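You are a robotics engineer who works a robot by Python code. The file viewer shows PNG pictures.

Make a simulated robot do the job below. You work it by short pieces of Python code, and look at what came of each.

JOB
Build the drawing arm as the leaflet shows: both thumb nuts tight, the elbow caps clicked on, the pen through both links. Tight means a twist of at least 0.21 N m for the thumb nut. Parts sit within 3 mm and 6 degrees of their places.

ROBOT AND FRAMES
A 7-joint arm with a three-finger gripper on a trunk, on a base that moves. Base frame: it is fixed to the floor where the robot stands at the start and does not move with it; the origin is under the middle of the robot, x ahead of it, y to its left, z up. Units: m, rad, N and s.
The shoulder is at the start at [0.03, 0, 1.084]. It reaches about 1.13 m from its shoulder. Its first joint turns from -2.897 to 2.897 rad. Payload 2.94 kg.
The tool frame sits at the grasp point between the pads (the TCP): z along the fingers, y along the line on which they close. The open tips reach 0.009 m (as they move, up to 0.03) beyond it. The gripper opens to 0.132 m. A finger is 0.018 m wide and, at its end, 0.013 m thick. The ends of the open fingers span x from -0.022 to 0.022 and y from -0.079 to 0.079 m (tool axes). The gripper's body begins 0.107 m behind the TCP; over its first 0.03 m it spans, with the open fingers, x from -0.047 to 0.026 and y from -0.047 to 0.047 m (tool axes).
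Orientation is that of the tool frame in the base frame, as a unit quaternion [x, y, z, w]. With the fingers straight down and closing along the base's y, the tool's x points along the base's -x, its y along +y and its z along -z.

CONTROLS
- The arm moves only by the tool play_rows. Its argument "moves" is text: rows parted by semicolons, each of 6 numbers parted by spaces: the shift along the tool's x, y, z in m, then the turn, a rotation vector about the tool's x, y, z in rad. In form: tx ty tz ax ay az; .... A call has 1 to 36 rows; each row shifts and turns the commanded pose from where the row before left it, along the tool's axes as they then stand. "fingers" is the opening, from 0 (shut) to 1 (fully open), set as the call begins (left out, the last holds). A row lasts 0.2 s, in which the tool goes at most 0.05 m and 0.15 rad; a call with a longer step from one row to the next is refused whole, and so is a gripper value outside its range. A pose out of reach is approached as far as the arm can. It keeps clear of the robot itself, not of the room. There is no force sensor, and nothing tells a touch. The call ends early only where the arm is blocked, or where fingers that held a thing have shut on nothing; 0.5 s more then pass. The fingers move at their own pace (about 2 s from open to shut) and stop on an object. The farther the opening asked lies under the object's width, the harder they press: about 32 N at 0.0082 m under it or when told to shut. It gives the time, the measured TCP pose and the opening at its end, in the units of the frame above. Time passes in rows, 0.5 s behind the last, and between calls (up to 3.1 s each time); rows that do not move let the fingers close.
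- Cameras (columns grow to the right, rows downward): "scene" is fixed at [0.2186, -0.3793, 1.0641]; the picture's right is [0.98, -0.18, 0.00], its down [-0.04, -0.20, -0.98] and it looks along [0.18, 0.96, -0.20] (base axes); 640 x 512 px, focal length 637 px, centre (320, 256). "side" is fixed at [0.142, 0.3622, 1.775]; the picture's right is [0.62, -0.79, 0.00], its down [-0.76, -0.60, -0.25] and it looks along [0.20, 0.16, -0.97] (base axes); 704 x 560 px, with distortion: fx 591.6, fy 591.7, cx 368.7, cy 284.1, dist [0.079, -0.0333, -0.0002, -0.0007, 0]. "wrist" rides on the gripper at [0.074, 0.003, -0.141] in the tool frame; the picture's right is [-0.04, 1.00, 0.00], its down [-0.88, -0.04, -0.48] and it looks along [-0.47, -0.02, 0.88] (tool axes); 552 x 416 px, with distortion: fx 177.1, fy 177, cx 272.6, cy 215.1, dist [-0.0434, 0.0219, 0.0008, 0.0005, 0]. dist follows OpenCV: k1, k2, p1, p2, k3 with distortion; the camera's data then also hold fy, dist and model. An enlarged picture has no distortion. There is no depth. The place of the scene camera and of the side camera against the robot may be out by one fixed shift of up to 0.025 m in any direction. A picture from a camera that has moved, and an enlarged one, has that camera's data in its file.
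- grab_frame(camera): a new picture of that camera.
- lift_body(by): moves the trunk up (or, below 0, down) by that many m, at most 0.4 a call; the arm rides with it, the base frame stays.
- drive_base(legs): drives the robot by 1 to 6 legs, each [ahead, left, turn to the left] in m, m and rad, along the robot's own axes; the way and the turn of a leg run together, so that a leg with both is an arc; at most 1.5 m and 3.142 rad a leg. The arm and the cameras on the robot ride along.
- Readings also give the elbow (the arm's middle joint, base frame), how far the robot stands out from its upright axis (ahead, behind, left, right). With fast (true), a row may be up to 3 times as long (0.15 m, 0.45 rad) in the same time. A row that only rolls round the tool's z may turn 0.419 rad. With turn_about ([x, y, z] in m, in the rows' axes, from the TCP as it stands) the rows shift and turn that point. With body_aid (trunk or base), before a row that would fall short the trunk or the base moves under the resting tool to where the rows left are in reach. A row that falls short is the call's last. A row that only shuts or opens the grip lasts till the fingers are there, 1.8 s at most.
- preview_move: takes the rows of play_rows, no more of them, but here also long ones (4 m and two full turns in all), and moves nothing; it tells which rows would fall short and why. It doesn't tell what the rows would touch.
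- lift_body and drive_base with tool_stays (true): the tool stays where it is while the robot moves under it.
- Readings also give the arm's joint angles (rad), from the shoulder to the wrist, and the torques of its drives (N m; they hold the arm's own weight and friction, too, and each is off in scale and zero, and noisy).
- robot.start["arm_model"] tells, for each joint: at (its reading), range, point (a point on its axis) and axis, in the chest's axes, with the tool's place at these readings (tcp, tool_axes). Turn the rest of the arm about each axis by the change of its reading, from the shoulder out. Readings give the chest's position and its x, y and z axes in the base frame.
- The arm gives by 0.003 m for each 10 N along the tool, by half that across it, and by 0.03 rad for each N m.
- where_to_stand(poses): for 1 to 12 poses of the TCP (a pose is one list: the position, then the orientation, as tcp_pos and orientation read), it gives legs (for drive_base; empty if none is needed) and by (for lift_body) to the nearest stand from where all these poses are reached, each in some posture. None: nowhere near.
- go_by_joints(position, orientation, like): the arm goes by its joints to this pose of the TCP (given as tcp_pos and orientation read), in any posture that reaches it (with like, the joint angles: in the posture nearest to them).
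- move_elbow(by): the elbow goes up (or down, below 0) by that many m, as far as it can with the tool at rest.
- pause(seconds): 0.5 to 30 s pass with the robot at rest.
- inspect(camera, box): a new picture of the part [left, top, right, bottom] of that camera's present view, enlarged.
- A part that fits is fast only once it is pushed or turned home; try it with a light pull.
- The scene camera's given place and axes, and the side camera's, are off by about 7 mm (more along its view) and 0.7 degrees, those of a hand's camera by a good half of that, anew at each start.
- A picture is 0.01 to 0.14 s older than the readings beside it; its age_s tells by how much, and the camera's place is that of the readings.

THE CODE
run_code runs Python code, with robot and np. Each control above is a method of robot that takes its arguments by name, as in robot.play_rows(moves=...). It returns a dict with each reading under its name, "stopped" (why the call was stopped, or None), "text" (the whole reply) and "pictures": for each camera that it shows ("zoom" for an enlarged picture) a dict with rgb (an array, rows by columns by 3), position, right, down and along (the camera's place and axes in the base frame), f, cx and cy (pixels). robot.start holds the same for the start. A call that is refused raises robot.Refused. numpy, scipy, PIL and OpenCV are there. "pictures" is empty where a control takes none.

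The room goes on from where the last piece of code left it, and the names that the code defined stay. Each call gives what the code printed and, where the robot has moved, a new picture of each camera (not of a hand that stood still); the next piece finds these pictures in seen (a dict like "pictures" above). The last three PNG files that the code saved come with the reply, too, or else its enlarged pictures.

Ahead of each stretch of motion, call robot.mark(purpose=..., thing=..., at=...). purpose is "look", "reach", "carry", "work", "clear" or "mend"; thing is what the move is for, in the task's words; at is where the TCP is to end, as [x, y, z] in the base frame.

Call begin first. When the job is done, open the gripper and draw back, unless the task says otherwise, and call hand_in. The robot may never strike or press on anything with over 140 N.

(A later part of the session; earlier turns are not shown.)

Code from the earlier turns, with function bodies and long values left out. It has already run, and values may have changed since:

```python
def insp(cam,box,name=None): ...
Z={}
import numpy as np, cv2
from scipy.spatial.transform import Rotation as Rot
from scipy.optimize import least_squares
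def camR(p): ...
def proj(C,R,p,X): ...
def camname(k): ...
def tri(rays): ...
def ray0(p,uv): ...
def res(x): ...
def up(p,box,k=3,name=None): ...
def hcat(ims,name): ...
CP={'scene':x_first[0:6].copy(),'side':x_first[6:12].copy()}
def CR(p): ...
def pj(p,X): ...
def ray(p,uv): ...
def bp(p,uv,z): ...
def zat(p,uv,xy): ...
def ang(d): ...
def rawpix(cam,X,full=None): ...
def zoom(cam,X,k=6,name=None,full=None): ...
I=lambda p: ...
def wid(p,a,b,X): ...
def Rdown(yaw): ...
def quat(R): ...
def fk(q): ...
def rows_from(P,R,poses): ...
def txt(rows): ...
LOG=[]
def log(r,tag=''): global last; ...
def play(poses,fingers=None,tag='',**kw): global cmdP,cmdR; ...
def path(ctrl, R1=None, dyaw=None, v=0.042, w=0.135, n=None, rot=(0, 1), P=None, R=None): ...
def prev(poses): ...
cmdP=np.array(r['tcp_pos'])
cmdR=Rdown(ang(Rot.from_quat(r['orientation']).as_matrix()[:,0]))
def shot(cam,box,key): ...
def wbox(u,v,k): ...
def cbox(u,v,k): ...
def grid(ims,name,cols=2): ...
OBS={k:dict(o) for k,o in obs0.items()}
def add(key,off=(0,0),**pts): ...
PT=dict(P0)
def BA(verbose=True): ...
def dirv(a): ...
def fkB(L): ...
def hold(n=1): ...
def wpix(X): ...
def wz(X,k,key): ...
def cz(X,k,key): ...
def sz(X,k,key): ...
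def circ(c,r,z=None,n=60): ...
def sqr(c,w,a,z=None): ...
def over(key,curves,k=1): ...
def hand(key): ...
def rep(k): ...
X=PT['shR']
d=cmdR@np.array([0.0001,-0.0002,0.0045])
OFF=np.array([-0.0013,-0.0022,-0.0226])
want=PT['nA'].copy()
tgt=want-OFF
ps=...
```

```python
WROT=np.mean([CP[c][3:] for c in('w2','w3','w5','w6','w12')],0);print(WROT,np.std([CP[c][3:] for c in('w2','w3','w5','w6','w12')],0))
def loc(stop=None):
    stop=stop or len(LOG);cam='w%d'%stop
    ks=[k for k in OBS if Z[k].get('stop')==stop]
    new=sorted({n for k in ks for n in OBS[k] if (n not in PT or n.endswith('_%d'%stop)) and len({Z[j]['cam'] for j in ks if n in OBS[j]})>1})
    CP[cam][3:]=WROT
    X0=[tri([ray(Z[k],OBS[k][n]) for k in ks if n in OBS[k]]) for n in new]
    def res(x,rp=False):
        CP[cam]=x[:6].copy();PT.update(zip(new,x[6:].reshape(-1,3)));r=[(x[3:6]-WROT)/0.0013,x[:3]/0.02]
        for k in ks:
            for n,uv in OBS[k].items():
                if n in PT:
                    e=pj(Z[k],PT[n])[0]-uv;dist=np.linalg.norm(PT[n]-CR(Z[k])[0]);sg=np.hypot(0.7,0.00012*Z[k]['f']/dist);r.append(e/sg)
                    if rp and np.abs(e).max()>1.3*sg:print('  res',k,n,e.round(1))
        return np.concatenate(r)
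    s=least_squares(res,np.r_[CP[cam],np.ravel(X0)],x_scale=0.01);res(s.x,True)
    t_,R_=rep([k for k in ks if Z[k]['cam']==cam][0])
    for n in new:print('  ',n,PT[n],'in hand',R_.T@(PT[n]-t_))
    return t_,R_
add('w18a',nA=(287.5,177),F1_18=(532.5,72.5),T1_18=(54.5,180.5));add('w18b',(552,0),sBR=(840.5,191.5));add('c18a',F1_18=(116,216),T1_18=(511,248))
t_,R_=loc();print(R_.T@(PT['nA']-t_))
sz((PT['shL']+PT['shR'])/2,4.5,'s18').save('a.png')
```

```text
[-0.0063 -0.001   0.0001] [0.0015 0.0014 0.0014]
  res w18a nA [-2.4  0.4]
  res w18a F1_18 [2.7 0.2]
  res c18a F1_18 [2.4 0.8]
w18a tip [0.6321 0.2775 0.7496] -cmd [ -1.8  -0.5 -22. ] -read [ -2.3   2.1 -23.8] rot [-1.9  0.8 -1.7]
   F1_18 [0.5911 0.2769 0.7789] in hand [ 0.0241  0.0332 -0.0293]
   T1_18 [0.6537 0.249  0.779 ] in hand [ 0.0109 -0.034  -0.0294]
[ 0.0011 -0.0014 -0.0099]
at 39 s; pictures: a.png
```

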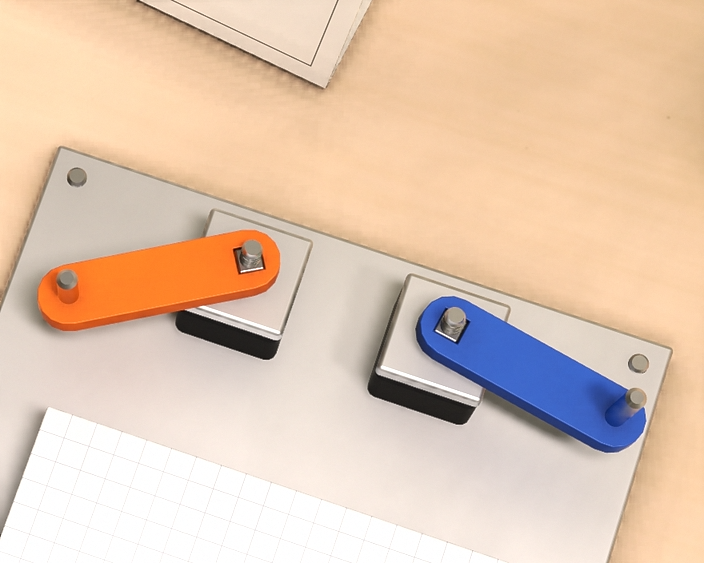

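```python
r=play([(cmdP+cmdR@[0.0006,-0.0011,0.001],cmdR)]*4,fingers=0.0,tag='close nut A')
assert 0.022<r['gripper_width']<0.033
a=wz(PT['nA'],6,'w19a');b=cz(PT['nA']+[0,0,0.01],6.4,'c19a');grid([b,a],'c.png')
want=np.r_[PT['shR'][:2],0.8183+0.003+0.008]
tgt=want-np.array([-0.0022,-0.002,-0.0224])
robot.mark(purpose='carry',thing='thumb nut',at=(tgt-[0,0,0.012]).tolist())
ps=path([cmdP+[0,0,0.10],[tgt[0]+0.06,tgt[1]-0.02,0.885],tgt+[0,0,0.025],tgt],Rdown(372),rot=(0.05,0.95));prev(ps)
r=play(ps,tag='nut A over shaft');print(r['text'].split('\n')[7])
X=PT['shR']
grid([cz(X+[0,0,0.015],6.4,'c20a'),wz(X+[0,0,0.008],8,'w20d')],'a.png')
grid([wz(PT['shR']+[0.01,-0.069,0.017],5,'w20b'),wz((PT['pBR']+PT['pFR'])/2,3,'w20c'),wz(X+[0,0,0.03],4.5,'w20a'),wz(PT['sBR'],5,'w20e')],'b.png')
```

```text
close nut A t 40.2 stopped None | cmd [0.6345 0.2768 0.7706] meas-cmd mm [-0.4 -3.5  2.5] rot mrad [-5.4  1.7 -1.3] w 0.0273
   q [-0.009, 0.471, 0.62, 1.403, -0.005, 0.644, -0.744] tau [-0.22, -31.8, -22.2, -10.28, 0.1, 0.19, -0.13] trunk -0.148
c.png tile 640 512
23 every row is in reach
nut A over shaft t 45.1 stopped None | cmd [0.4808 0.4284 0.8517] meas-cmd mm [-0.2 -5.   0.1] rot mrad [-6.6  5.3 -1.2] w 0.0273
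   q [-0.36, 0.182, 0.642, 1.66, 0.0, 0.661, -2.789] tau [-0.57, -25.75, -20.81, -10.44, -0.04, 0.06, -0.1] trunk -0.148
joints allow a turn about the tool's z of: [5.76, -0.175]
a.png tile 640 512
b.png tile 552 417
at 45 s; pictures: scene, wrist, side, c.png, a.png, b.png
```

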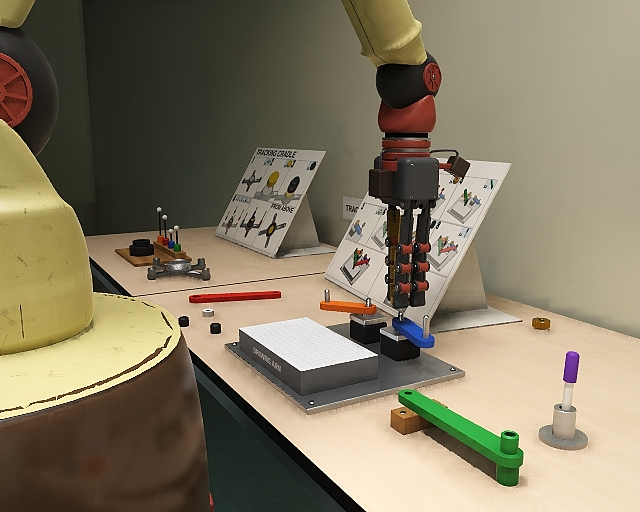

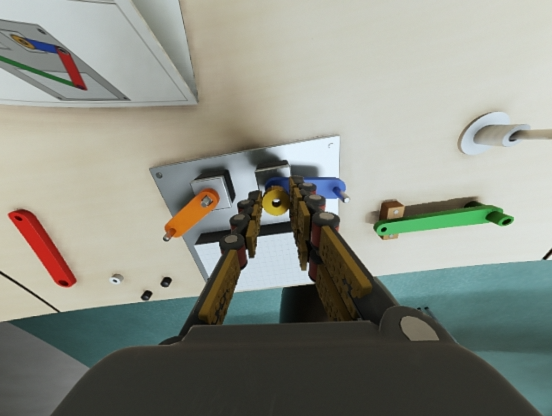

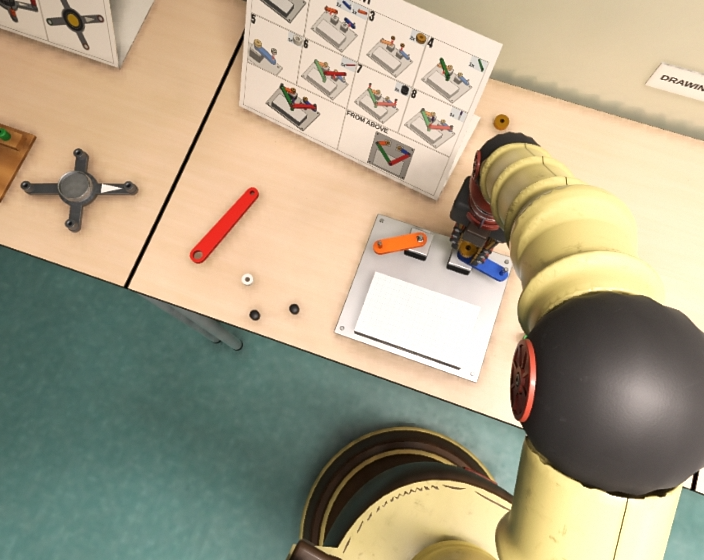

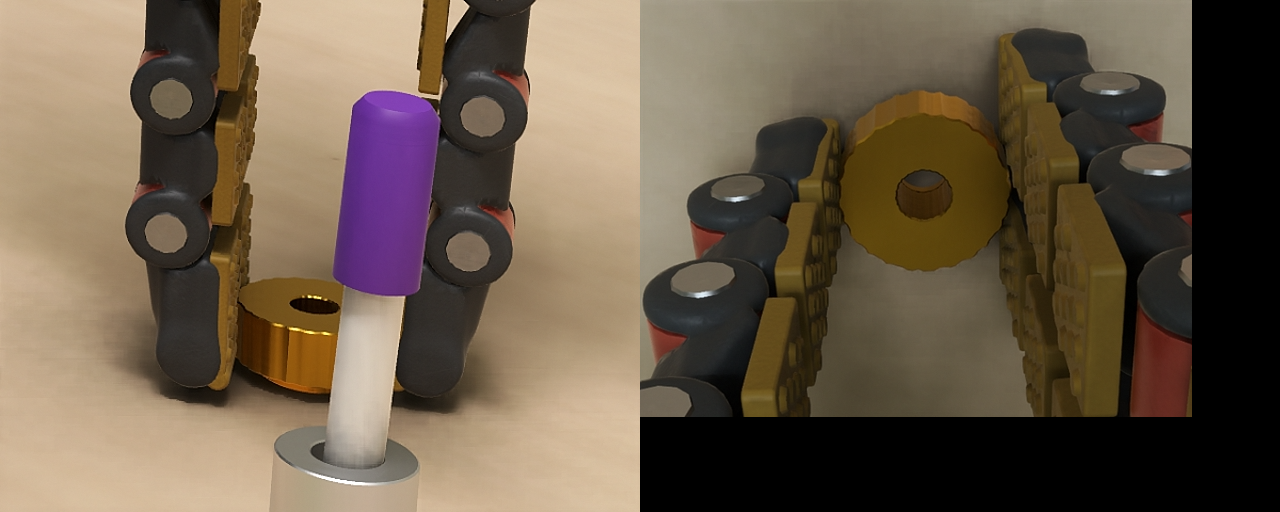

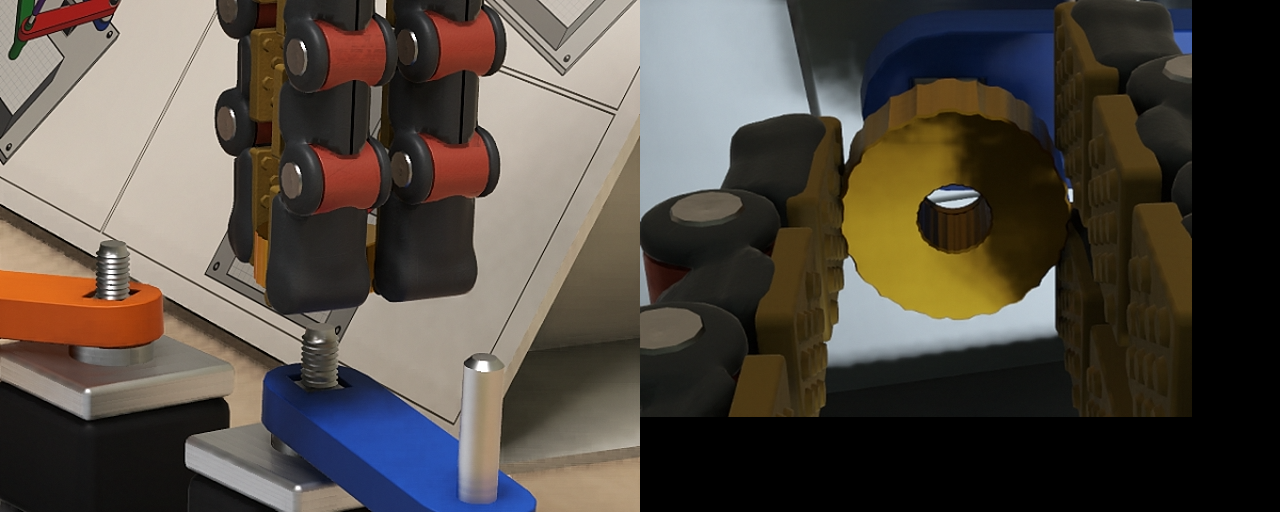

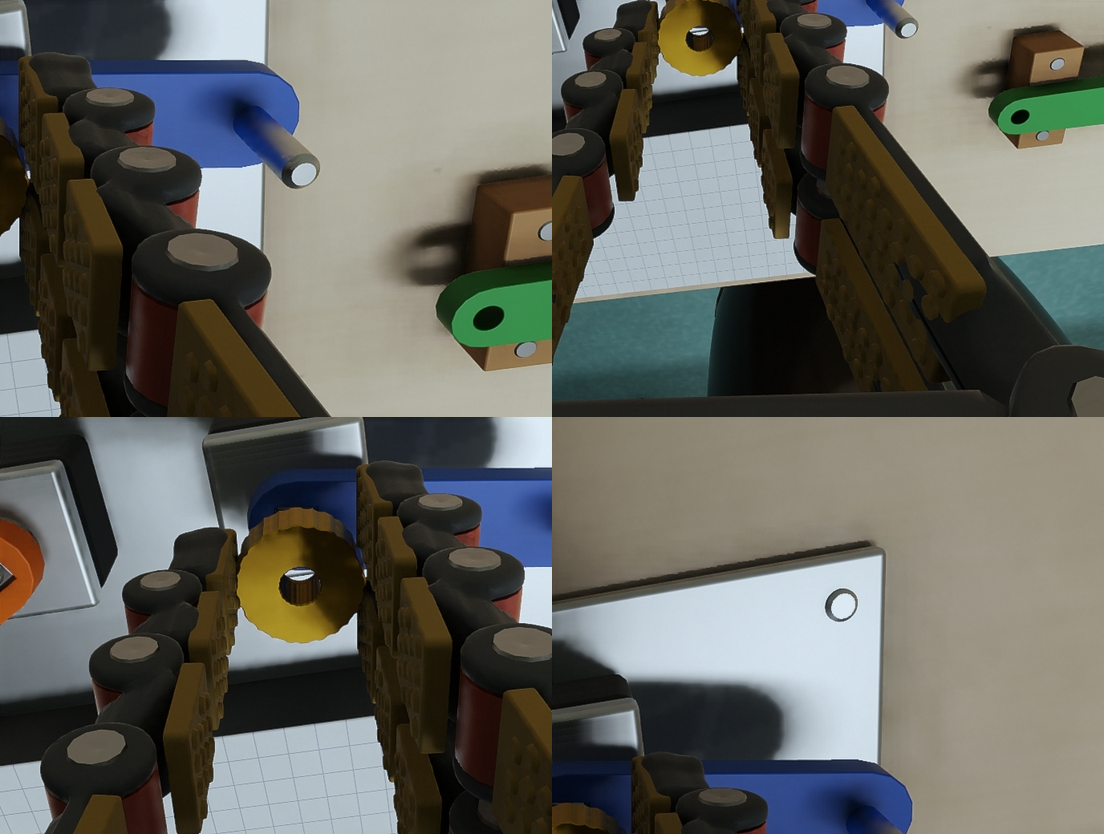

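```python
grid([sz(X+[0,0,0.012],10,'s20'),wz(PT['shL']+[-0.02,0.045,-0.01],4.2,'w20f')],'a.png')
```

```text
a.png tile 704 563
at 45 s; pictures: a.png
```

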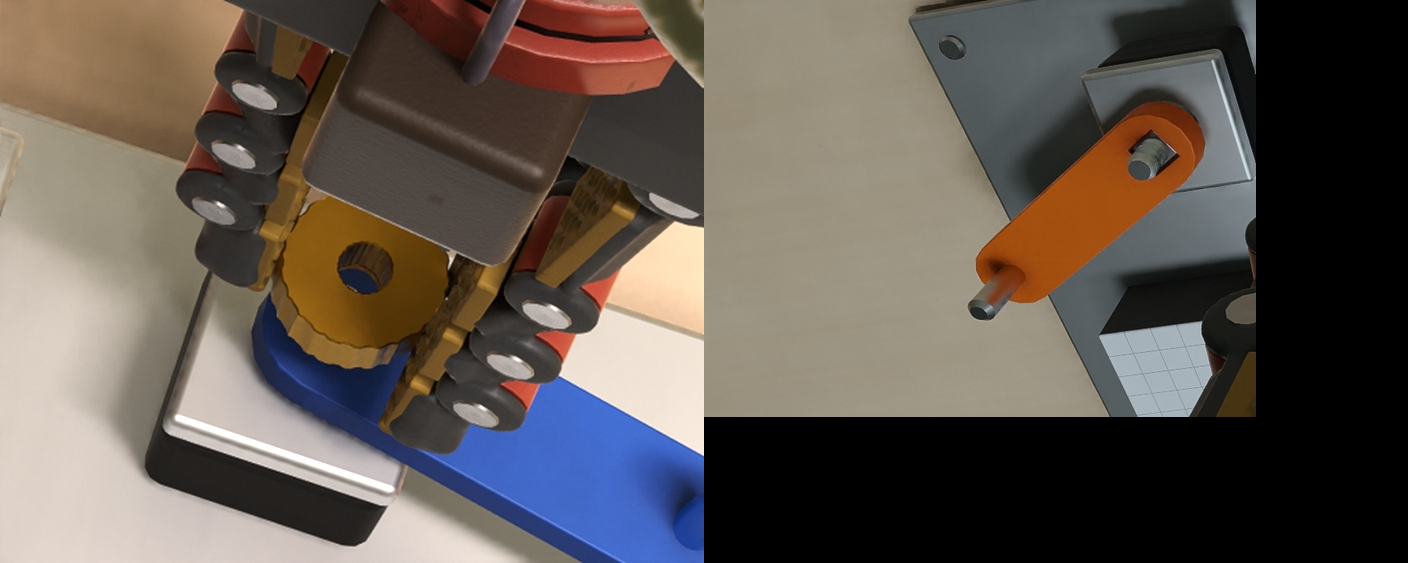

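```python
add('c10b',(640,0),eL=(799,223.5));add('s18',eL=(66.5,277.5),eR=(637,396.5),shL=(252.5,246.5),shR=(456,314.5),sBL=(77,176),sBR=(639,362.5));add('c18b',(640,0),eR=(1091.5,261.5))
add('w20f',(704,0),eL=(981.5,312.5),sBL=(950.5,48),shL=(1141,168.5),pBL=(1099,336));add('w20b',eR=(303.5,174),gh=(488.5,318));add('w20e',(552,417),sBR=(843.5,605.5))
add('w20d',(640,0),n_20=(955.5,218.7));add('s20',n_20=(365.5,267.3),Fb1_20=(472.5,413.5),Fb2_20=(507,365.5),Tb1_20=(213,209));add('c20a',eR=(483.5,357.5),Fb1_20=(292,181),Fb2_20=(297,58),Tb1_20=(226,124))
for k in('w18a','w18b','c18a'):OBS.pop(k)
BA(False);t_,R_=rep('w20d')
for n in('n_20','Fb1_20','Fb2_20','Tb1_20','shR'):print(n,PT[n],R_.T@(PT[n]-t_))
for a,b in(('shL','eL'),('shR','eR')):d=PT[b]-PT[a];print(PT[b],np.linalg.norm(d[:2]),ang(d))
print(ang(PT['sFR']-PT['sFL']))
```

```text
res s_base pFR [ 1.4 -0.2]
  res c_base pBR [0.8 1.3]
  res w0_base sBL [0.1 1.4]
  res w0_r bsq [ 0.5 -1.6]
  res w2a sBR [0.2 1.7]
  res w2b shR [-1.4  0.7]
  res w2d pen [-1.   2.6]
  res w3a op [0.  2.3]
  res w3e sBR [-0.   1.5]
  res w5e op_5 [0.3 1.5]
  res c5a osq_5 [-2.1 -0.3]
  res w6b shR [1.2 1.8]
  res w6c pFR [ 0.3 -1.3]
  res w12d shR [ 1.5 -0. ]
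  res s12 bsq_12 [ 1.7 -0.2]
rms 0.8574390967343105
w20d tip [0.4785 0.4253 0.8284] -cmd [ -2.2  -3.  -23.3] -read [ -2.1   1.9 -23.4] rot [-6.4  5.1 -1.1]
n_20 [0.4788 0.425  0.8398] [ 0.0001  0.0005 -0.0114]
Fb1_20 [0.4626 0.3959 0.8584] [-0.0218  0.0257 -0.0297]
Fb2_20 [0.4629 0.3954 0.8843] [-0.0218  0.0264 -0.0556]
Tb1_20 [0.4647 0.4489 0.8581] [-0.0088 -0.0258 -0.0298]
shR [0.4793 0.4259 0.8182] [ 0.001  -0.0004  0.0102]
[0.3999 0.5483 0.8214] 0.07130304062403502 139.19325144166964
[0.4898 0.3546 0.8313] 0.07207072175156817 -81.63722862121868
-71.1965859929957
at 45 s; pictures: none, as the robot has not moved
```

```python
d=np.array([0.0005,0.0009,-0.0115])
r=play(path([cmdP+[d[0],d[1],-0.003],cmdP+d],v=0.004),tag='lower nut A')
print('fk move',fkB(LOG[-1])[0]-fkB(LOG[-2])[0])
X=PT['shR']
grid([cz(X+[0,0,0.015],6.4,'c21a'),sz(X+[0,0,0.012],10,'s21')],'a.png')
```

```text
lower nut A t 46.6 stopped None | cmd [0.4813 0.4293 0.8402] meas-cmd mm [ 0.  -4.3  0.1] rot mrad [-6.8  7.3 -1.2] w 0.0273
   q [-0.361, 0.199, 0.651, 1.653, 0.0, 0.642, -2.787] tau [0.17, -26.21, -20.88, -10.06, 0.04, 0.04, -0.14] trunk -0.148
fk move [ 0.0006  0.001  -0.0111]
a.png tile 704 563
at 47 s; pictures: scene, wrist, side, a.png
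```

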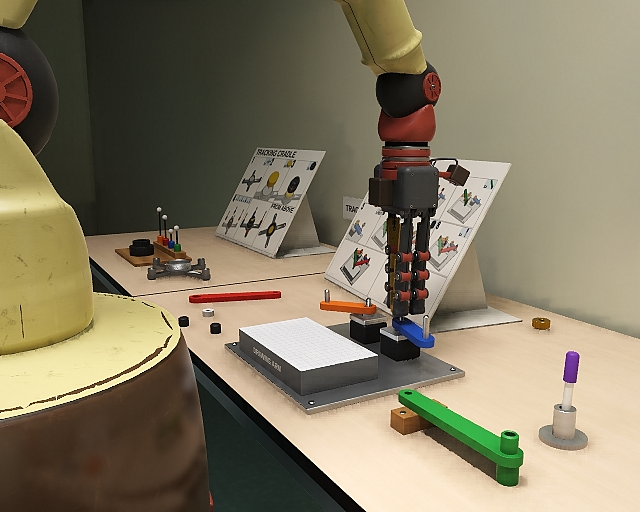

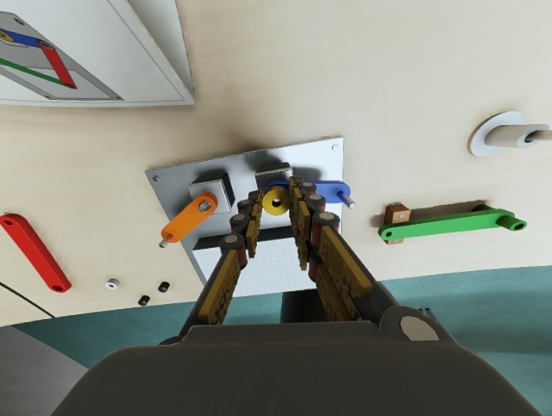

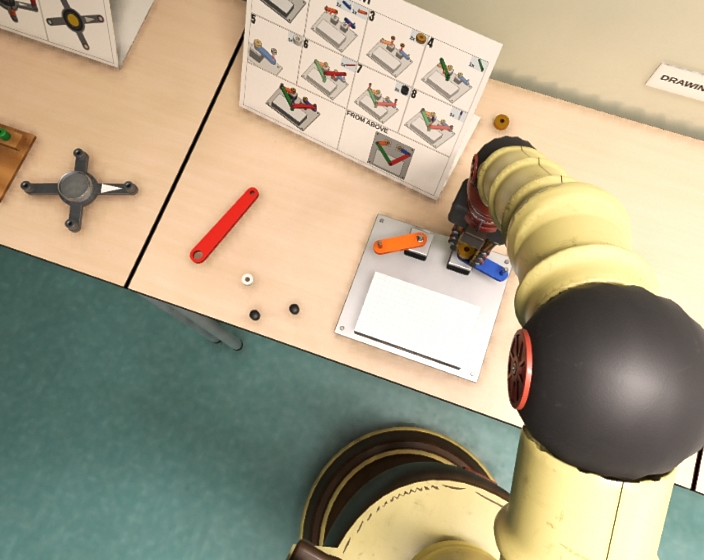

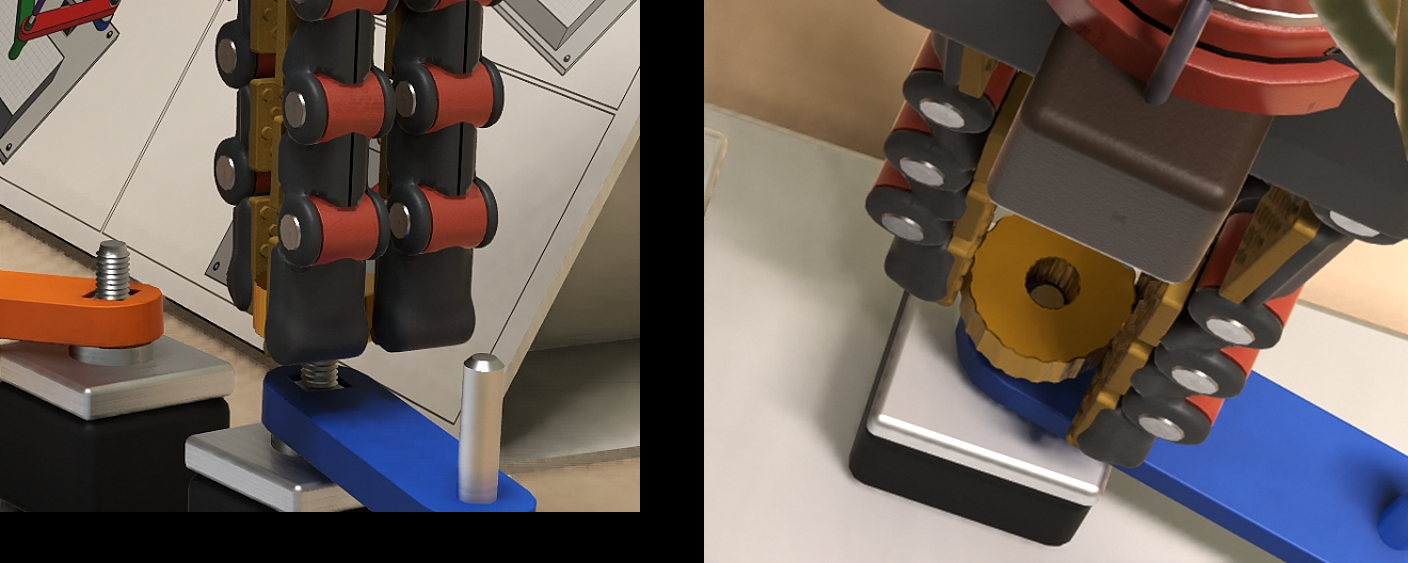

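```python
def track(k0,k1,uv,h=30,s=70):
    a=cv2.cvtColor(Z[k0]['rgb'],cv2.COLOR_RGB2GRAY);b=cv2.cvtColor(Z[k1]['rgb'],cv2.COLOR_RGB2GRAY)
    u,v=int(round(uv[0])),int(round(uv[1]));T=a[v-h:v+h,u-h:u+h];l,t=max(u-h-s,0),max(v-h-s,0)
    m=cv2.matchTemplate(b[t:v+h+s,l:u+h+s],T,cv2.TM_CCOEFF_NORMED);j,i=np.unravel_index(m.argmax(),m.shape)
    sub=lambda p,q,r:(p-r)/(2*(p-2*q+r))
    return np.array([l+i+h+sub(*m[j,i-1:i+2])+uv[0]-u,t+j+h+sub(*m[j-1:j+2,i])+uv[1]-v])
r=play([(cmdP+[0,0,-0.0015*i],cmdR) for i in(1,2,3)],tag='lower nut A')
print('fk move',fkB(LOG[-1])[0]-fkB(LOG[-2])[0])
grid([cz(X+[0,0,0.015],6.4,'c22a'),sz(X+[0,0,0.012],10,'s22')],'a.png')
u1=track('c20a','c21a',(292,181));u2=track('c21a','c22a',u1)
print(PT['Fb1_20'],zat(Z['c21a'],u1,PT['Fb1_20']+[.0005,.0009,0]),zat(Z['c22a'],u2,PT['Fb1_20']+[.0005,.0009,0]))
```

```text
lower nut A t 47.3 stopped None | cmd [0.4813 0.4293 0.8357] meas-cmd mm [ 0.3 -4.2  2.2] rot mrad [-6.6  5.3 -1.2] w 0.0273
   q [-0.361, 0.202, 0.654, 1.651, 0.0, 0.635, -2.789] tau [-0.86, -25.71, -20.73, -10.64, -0.04, -0.03, -0.02] trunk -0.148
fk move [ 0.0007  0.0002 -0.0023]
a.png tile 704 563
[0.4626 0.3959 0.8584] [0.4629 0.3969 0.8474] [0.4632 0.3968 0.8439]
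at 47 s; pictures: scene, wrist, side, a.png
```

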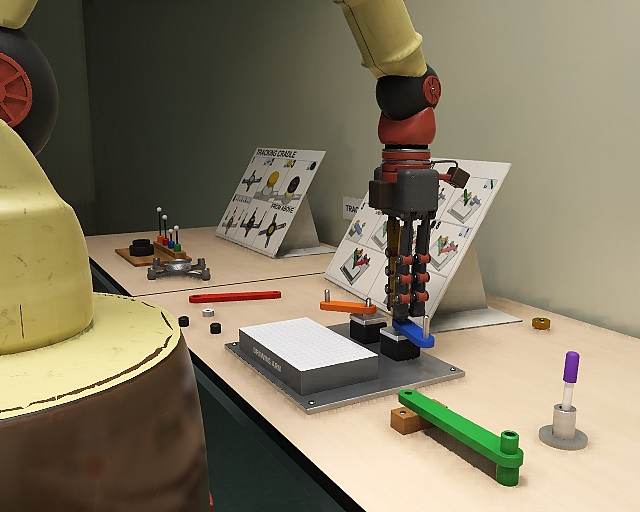

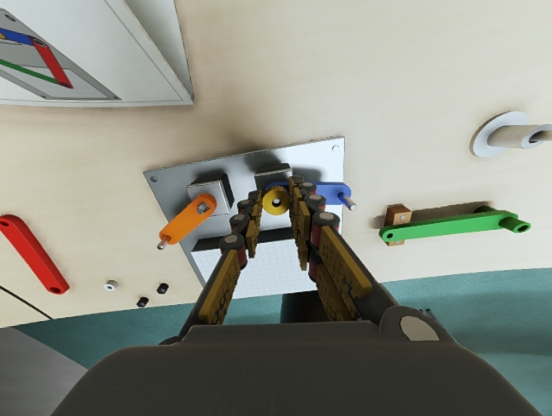

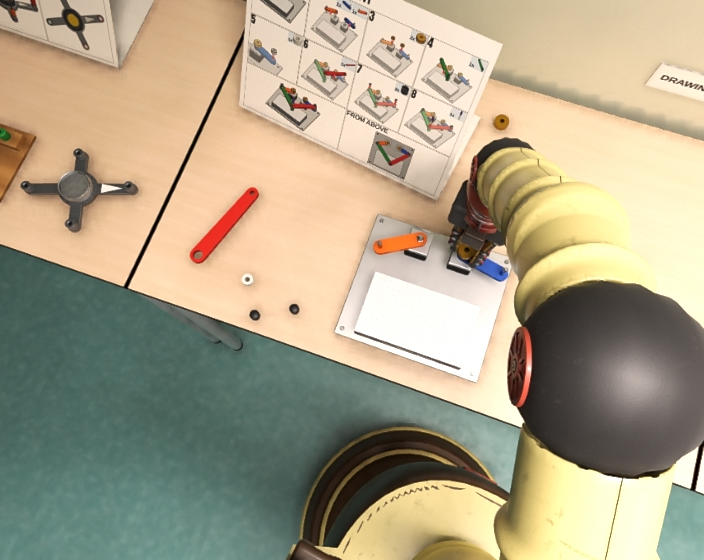

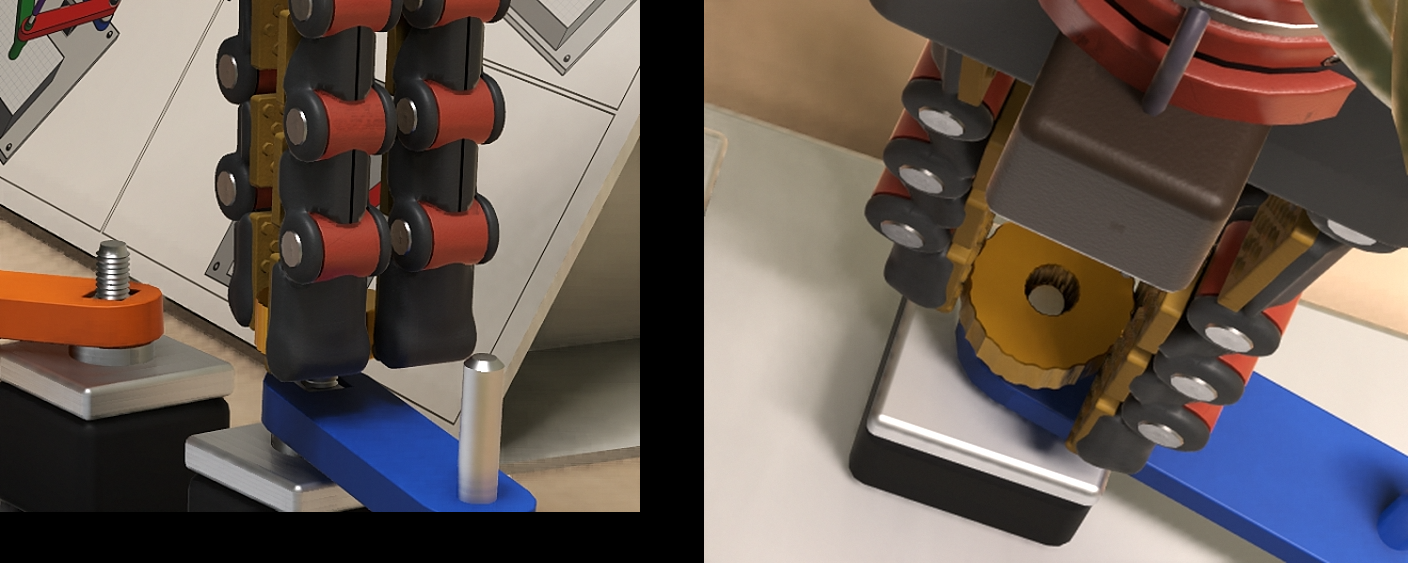

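```python
r=play([(cmdP+[0,0,-0.00125*i],cmdR) for i in(1,2)],tag='lower nut A')
print('fk move',fkB(LOG[-1])[0]-fkB(LOG[-2])[0])
grid([cz(X+[0,0,0.015],6.4,'c23a'),wz(X+[0,0,0.003],8,'w23')],'a.png')
u3=track('c22a','c23a',u2)
print(zat(Z['c23a'],u3,PT['Fb1_20']+[.0005,.0009,0]))
```

```text
lower nut A t 47.8 stopped None | cmd [0.4813 0.4293 0.8332] meas-cmd mm [ 0.3 -4.2  4.7] rot mrad [-6.6  5.3 -1.2] w 0.0273
   q [-0.361, 0.206, 0.654, 1.648, 0.0, 0.637, -2.789] tau [0.26, -22.0, -18.9, -9.84, 0.18, -0.63, -0.16] trunk -0.148
fk move [-0.0004  0.0009 -0.0003]
a.png tile 640 512
[0.4632 0.3968 0.8439]
at 48 s; pictures: scene, wrist, side, a.png
```

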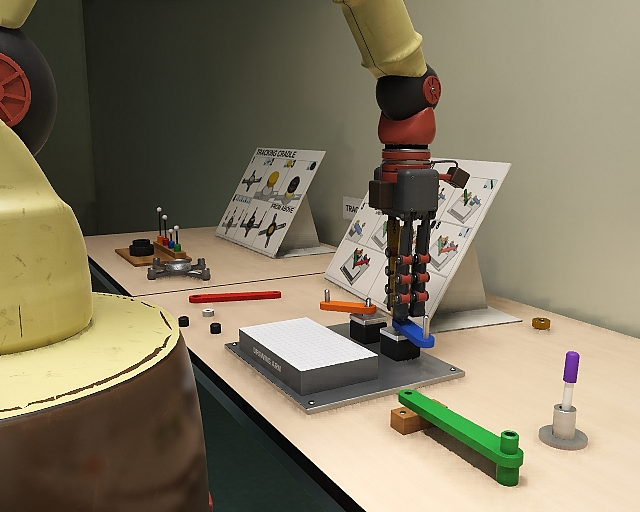

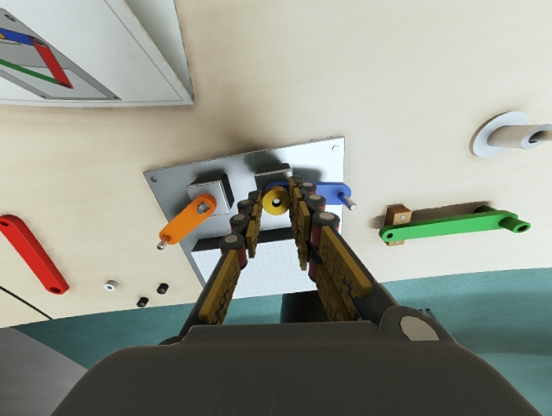

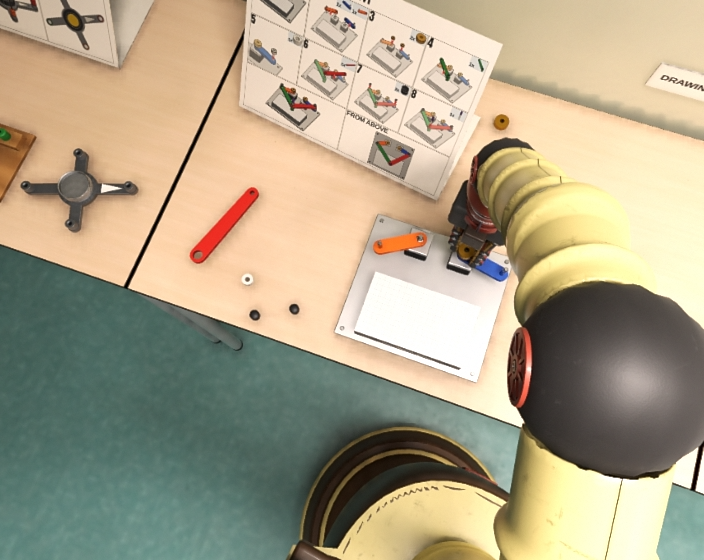

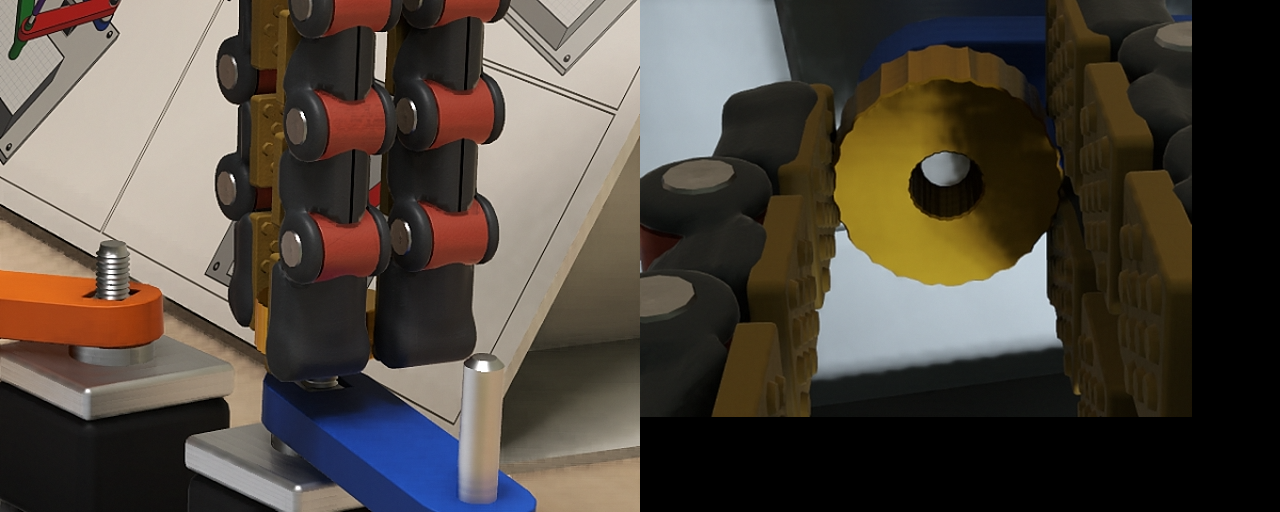

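```python
def roll(a,step=0.4):
    n=int(np.ceil(abs(a)/step-1e-9));return [(cmdP.copy(),cmdR@Rot.from_rotvec([0,0,a*(i+1)/n]).as_matrix()) for i in range(n)]
robot.mark(purpose='work',thing='thumb nut',at=(cmdP-[0,0,0.002]).tolist())
r=play(roll(2.09,0.35),tag='screw A')
print('fk move',fkB(LOG[-1])[0]-fkB(LOG[-2])[0])
grid([cz(X+[0,0,0.015],6.4,'c24a'),wz(X+[0,0,0.003],8,'w24')],'a.png')
```

```text
screw A t 49.4 stopped None | cmd [0.4813 0.4293 0.8332] meas-cmd mm [-0.3 -4.6  4.1] rot mrad [-8.4  1.3  6. ] w 0.0267
   q [-0.363, 0.204, 0.656, 1.653, -0.012, 0.632, -0.691] tau [-1.25, -22.94, -19.34, -11.14, 0.45, -1.54, -0.09] trunk -0.148
fk move [-0.001  -0.0028 -0.0011]
a.png tile 640 512
at 49 s; pictures: scene, wrist, side, a.png
```

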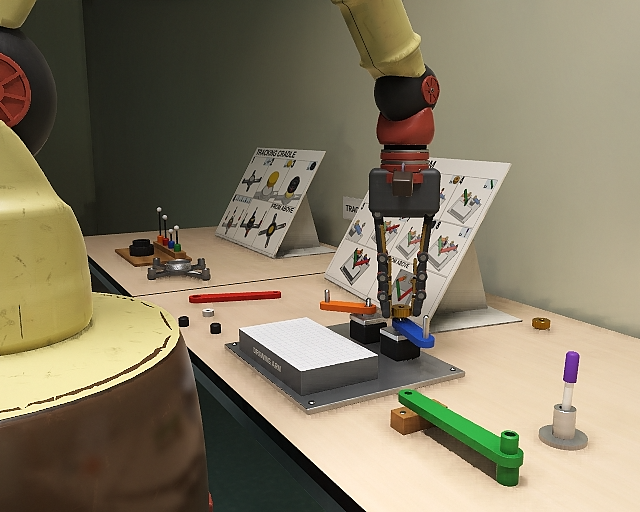

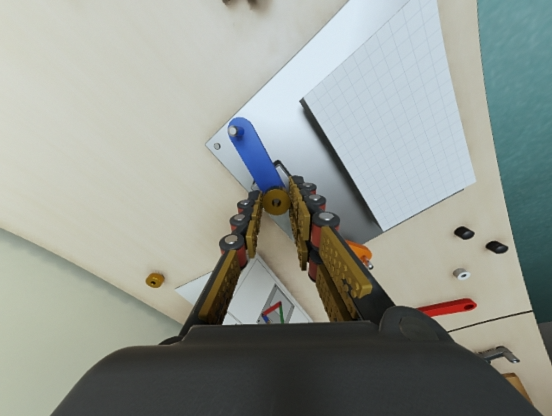

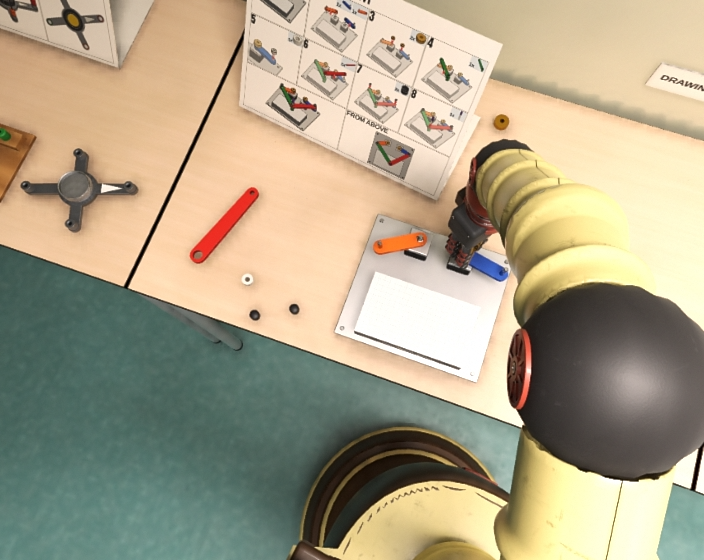

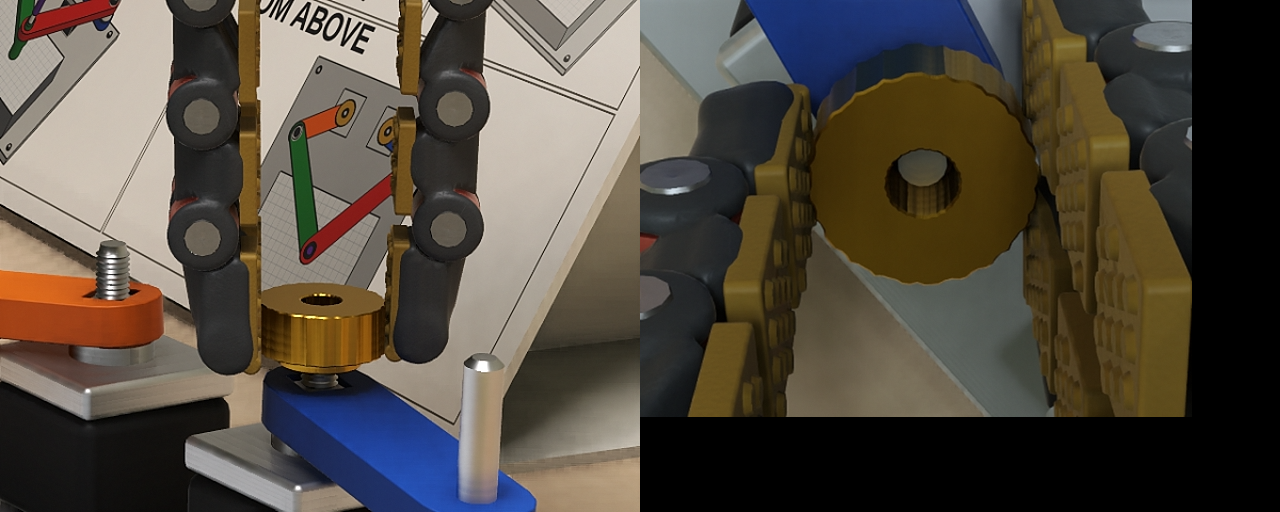

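```python
print(zat(Z['c24a'],(322,299.5),X))
grid([over('c24a',[circ(X,.0141,.8247),circ(X,.0141,.8137),circ(X,.009,.811)],3).crop((700,780,1250,1250)),over('c23a',[circ(X,.0141,.8253),circ(X,.0141,.8143)],3).crop((700,780,1250,1250))],'a.png')
```

```text
[0.4796 0.4258 0.8241]
a.png tile 550 470
at 49 s; pictures: a.png
```

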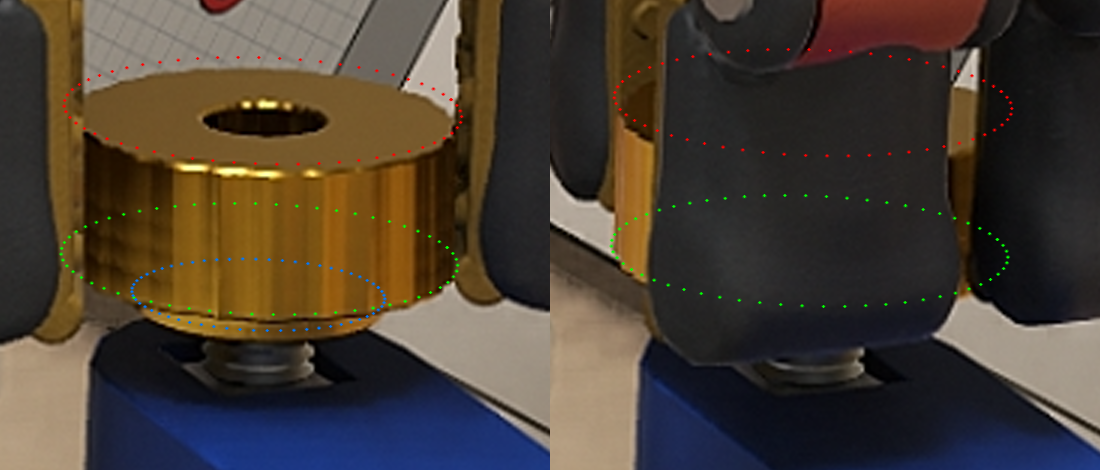

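```python
r=play(roll(3.6,0.4),tag='screw A')
print('fk move',fkB(LOG[-1])[0]-fkB(LOG[-2])[0])
grid([cz(X+[0,0,0.015],6.4,'c25a'),wz(X+[0,0,0.003],8,'w25')],'a.png')
```

```text
screw A t 51.6 stopped None | cmd [0.4813 0.4293 0.8332] meas-cmd mm [-0.4 -4.9  3.1] rot mrad [-2.3  5.5  3. ] w 0.0267
   q [-0.361, 0.202, 0.658, 1.653, 0.002, 0.628, 2.899] tau [-0.7, -24.8, -20.21, -10.6, -0.16, -0.63, -0.11] trunk -0.148
fk move [ 0.0006  0.0019 -0.0019]
a.png tile 640 512
at 52 s; pictures: scene, wrist, side, a.png
```

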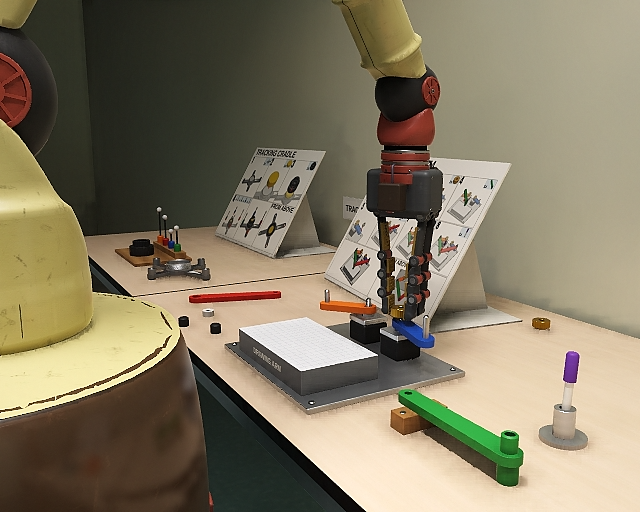

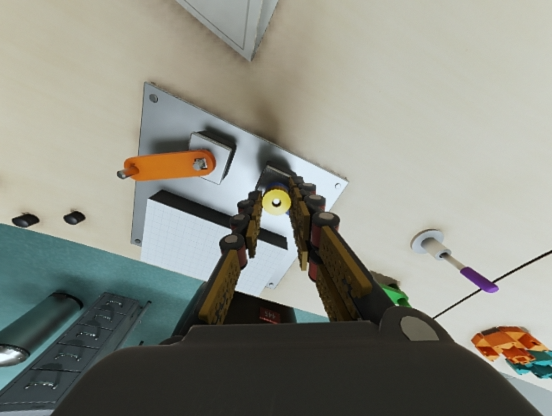

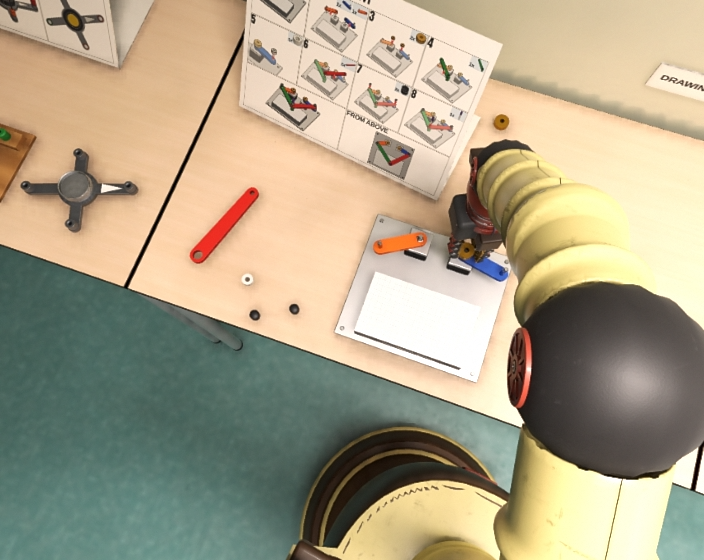

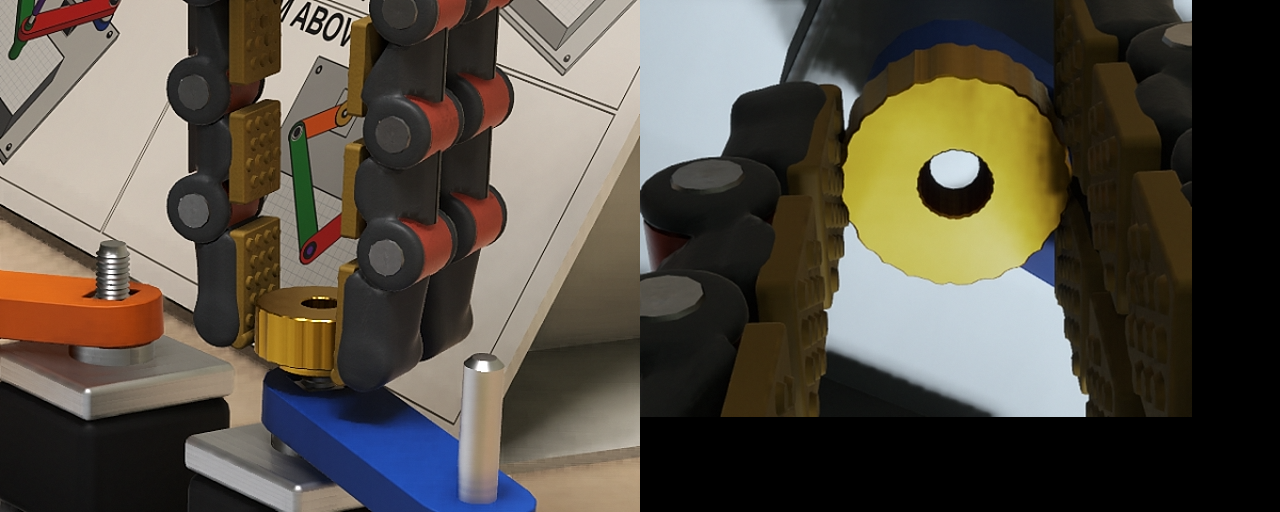

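```python
def back(a=None):
    a=a or last['joint angles'][6]+2.9
    return play(hold()+roll(-a,0.415),fingers=0.038/0.132,tag='wind back')
def stroke(a=5.8):
    return play(hold()+roll(a,0.415),fingers=0.0,tag='screw')
r=back();a=cz(X+[0,0,0.015],6.4,'c26a')
r=stroke()
grid([a,cz(X+[0,0,0.015],6.4,'c27a')],'a.png')
print(zat(Z['c25a'],(320,303),X),zat(Z['c27a'],track('c25a','c27a',(296,325),36,25)+[24,-22],X))
```

```text
wind back t 55.5 stopped None | cmd [0.4813 0.4293 0.8332] meas-cmd mm [ 0.5 -3.1  0.6] rot mrad [-2.3  1.7  3. ] w 0.0375
   q [-0.363, 0.208, 0.653, 1.66, -0.002, 0.618, -2.897] tau [0.27, -24.66, -20.62, -10.15, 0.07, 0.18, -0.1] trunk -0.148
screw t 59.8 stopped None | cmd [0.4813 0.4293 0.8332] meas-cmd mm [ 0.7 -4.8 -0.6] rot mrad [ 0.3  4.5 -4.2] w 0.0267
   q [-0.36, 0.208, 0.656, 1.66, 0.005, 0.618, 2.901] tau [1.15, -29.03, -22.87, -11.3, -0.37, 0.26, -0.15] trunk -0.148
a.png tile 640 512
[0.4792 0.4259 0.8233] [0.479  0.426  0.8221]
at 60 s; pictures: scene, wrist, side, a.png
```

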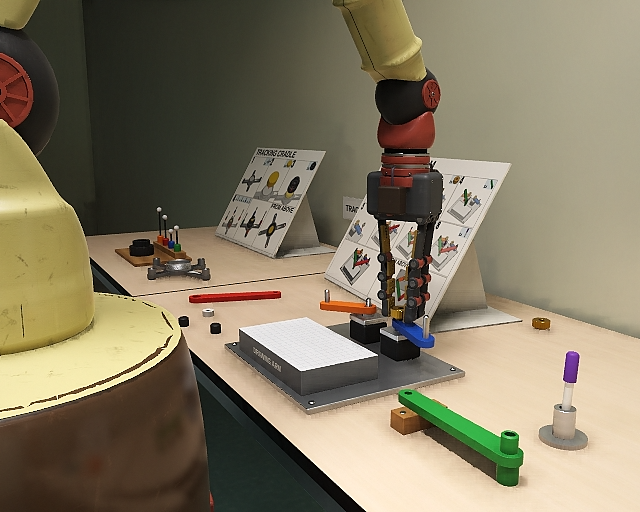

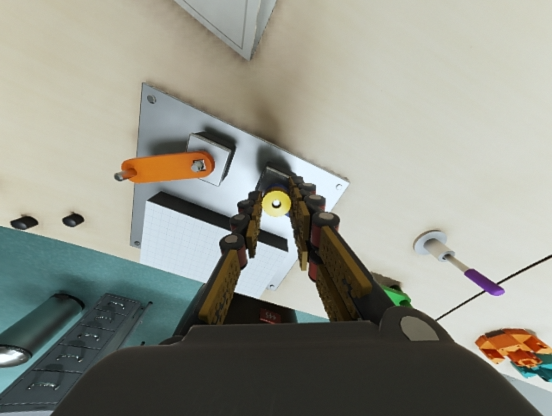

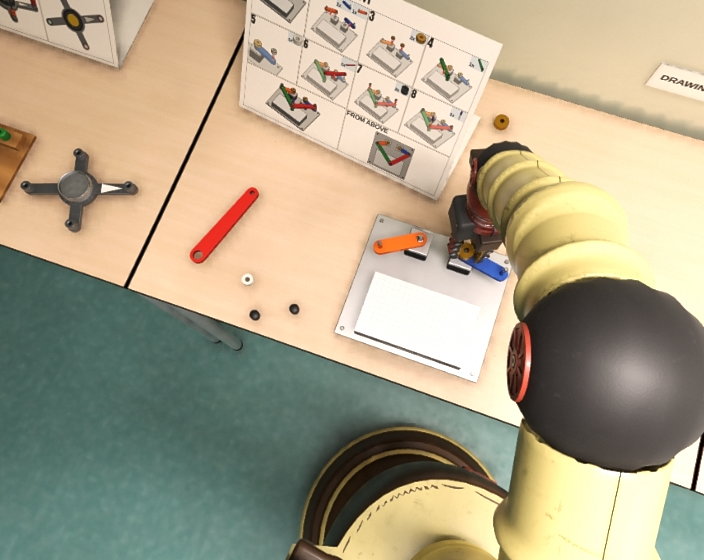

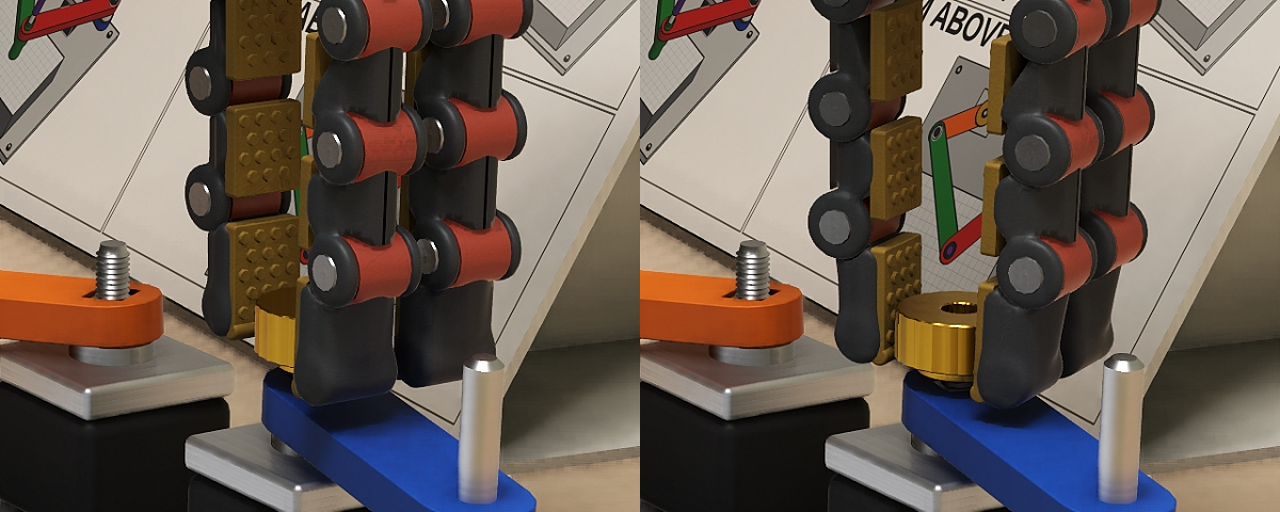

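```python
r=back()
r=stroke()
cz(X+[0,0,0.015],6.4,'c29a').save('a.png')
print(zat(Z['c29a'],track('c25a','c29a',(296,325),36,25)+[24,-22],X),zat(Z['c29a'],track('c25a','c29a',(483.5,370),22,40)-[0,12.5],PT['eR']))
```

```text
wind back t 63.9 stopped None | cmd [0.4813 0.4293 0.8332] meas-cmd mm [ 0.4 -3.3  0.8] rot mrad [-8.2  0.7  5.9] w 0.038
   q [-0.363, 0.213, 0.646, 1.662, -0.005, 0.621, -2.899] tau [0.12, -25.84, -20.38, -9.76, 0.06, 0.1, -0.09] trunk -0.148
screw t 68.3 stopped None | cmd [0.4813 0.4293 0.8332] meas-cmd mm [-0.1 -4.  -0.8] rot mrad [-1.6  3.7  1.1] w 0.0266
   q [-0.36, 0.211, 0.651, 1.66, 0.003, 0.62, 2.899] tau [0.01, -27.76, -22.99, -12.09, -0.29, -0.33, -0.18] trunk -0.148
[0.4784 0.4262 0.821 ] [0.4898 0.3546 0.8313]
at 68 s; pictures: scene, wrist, side, a.png
```

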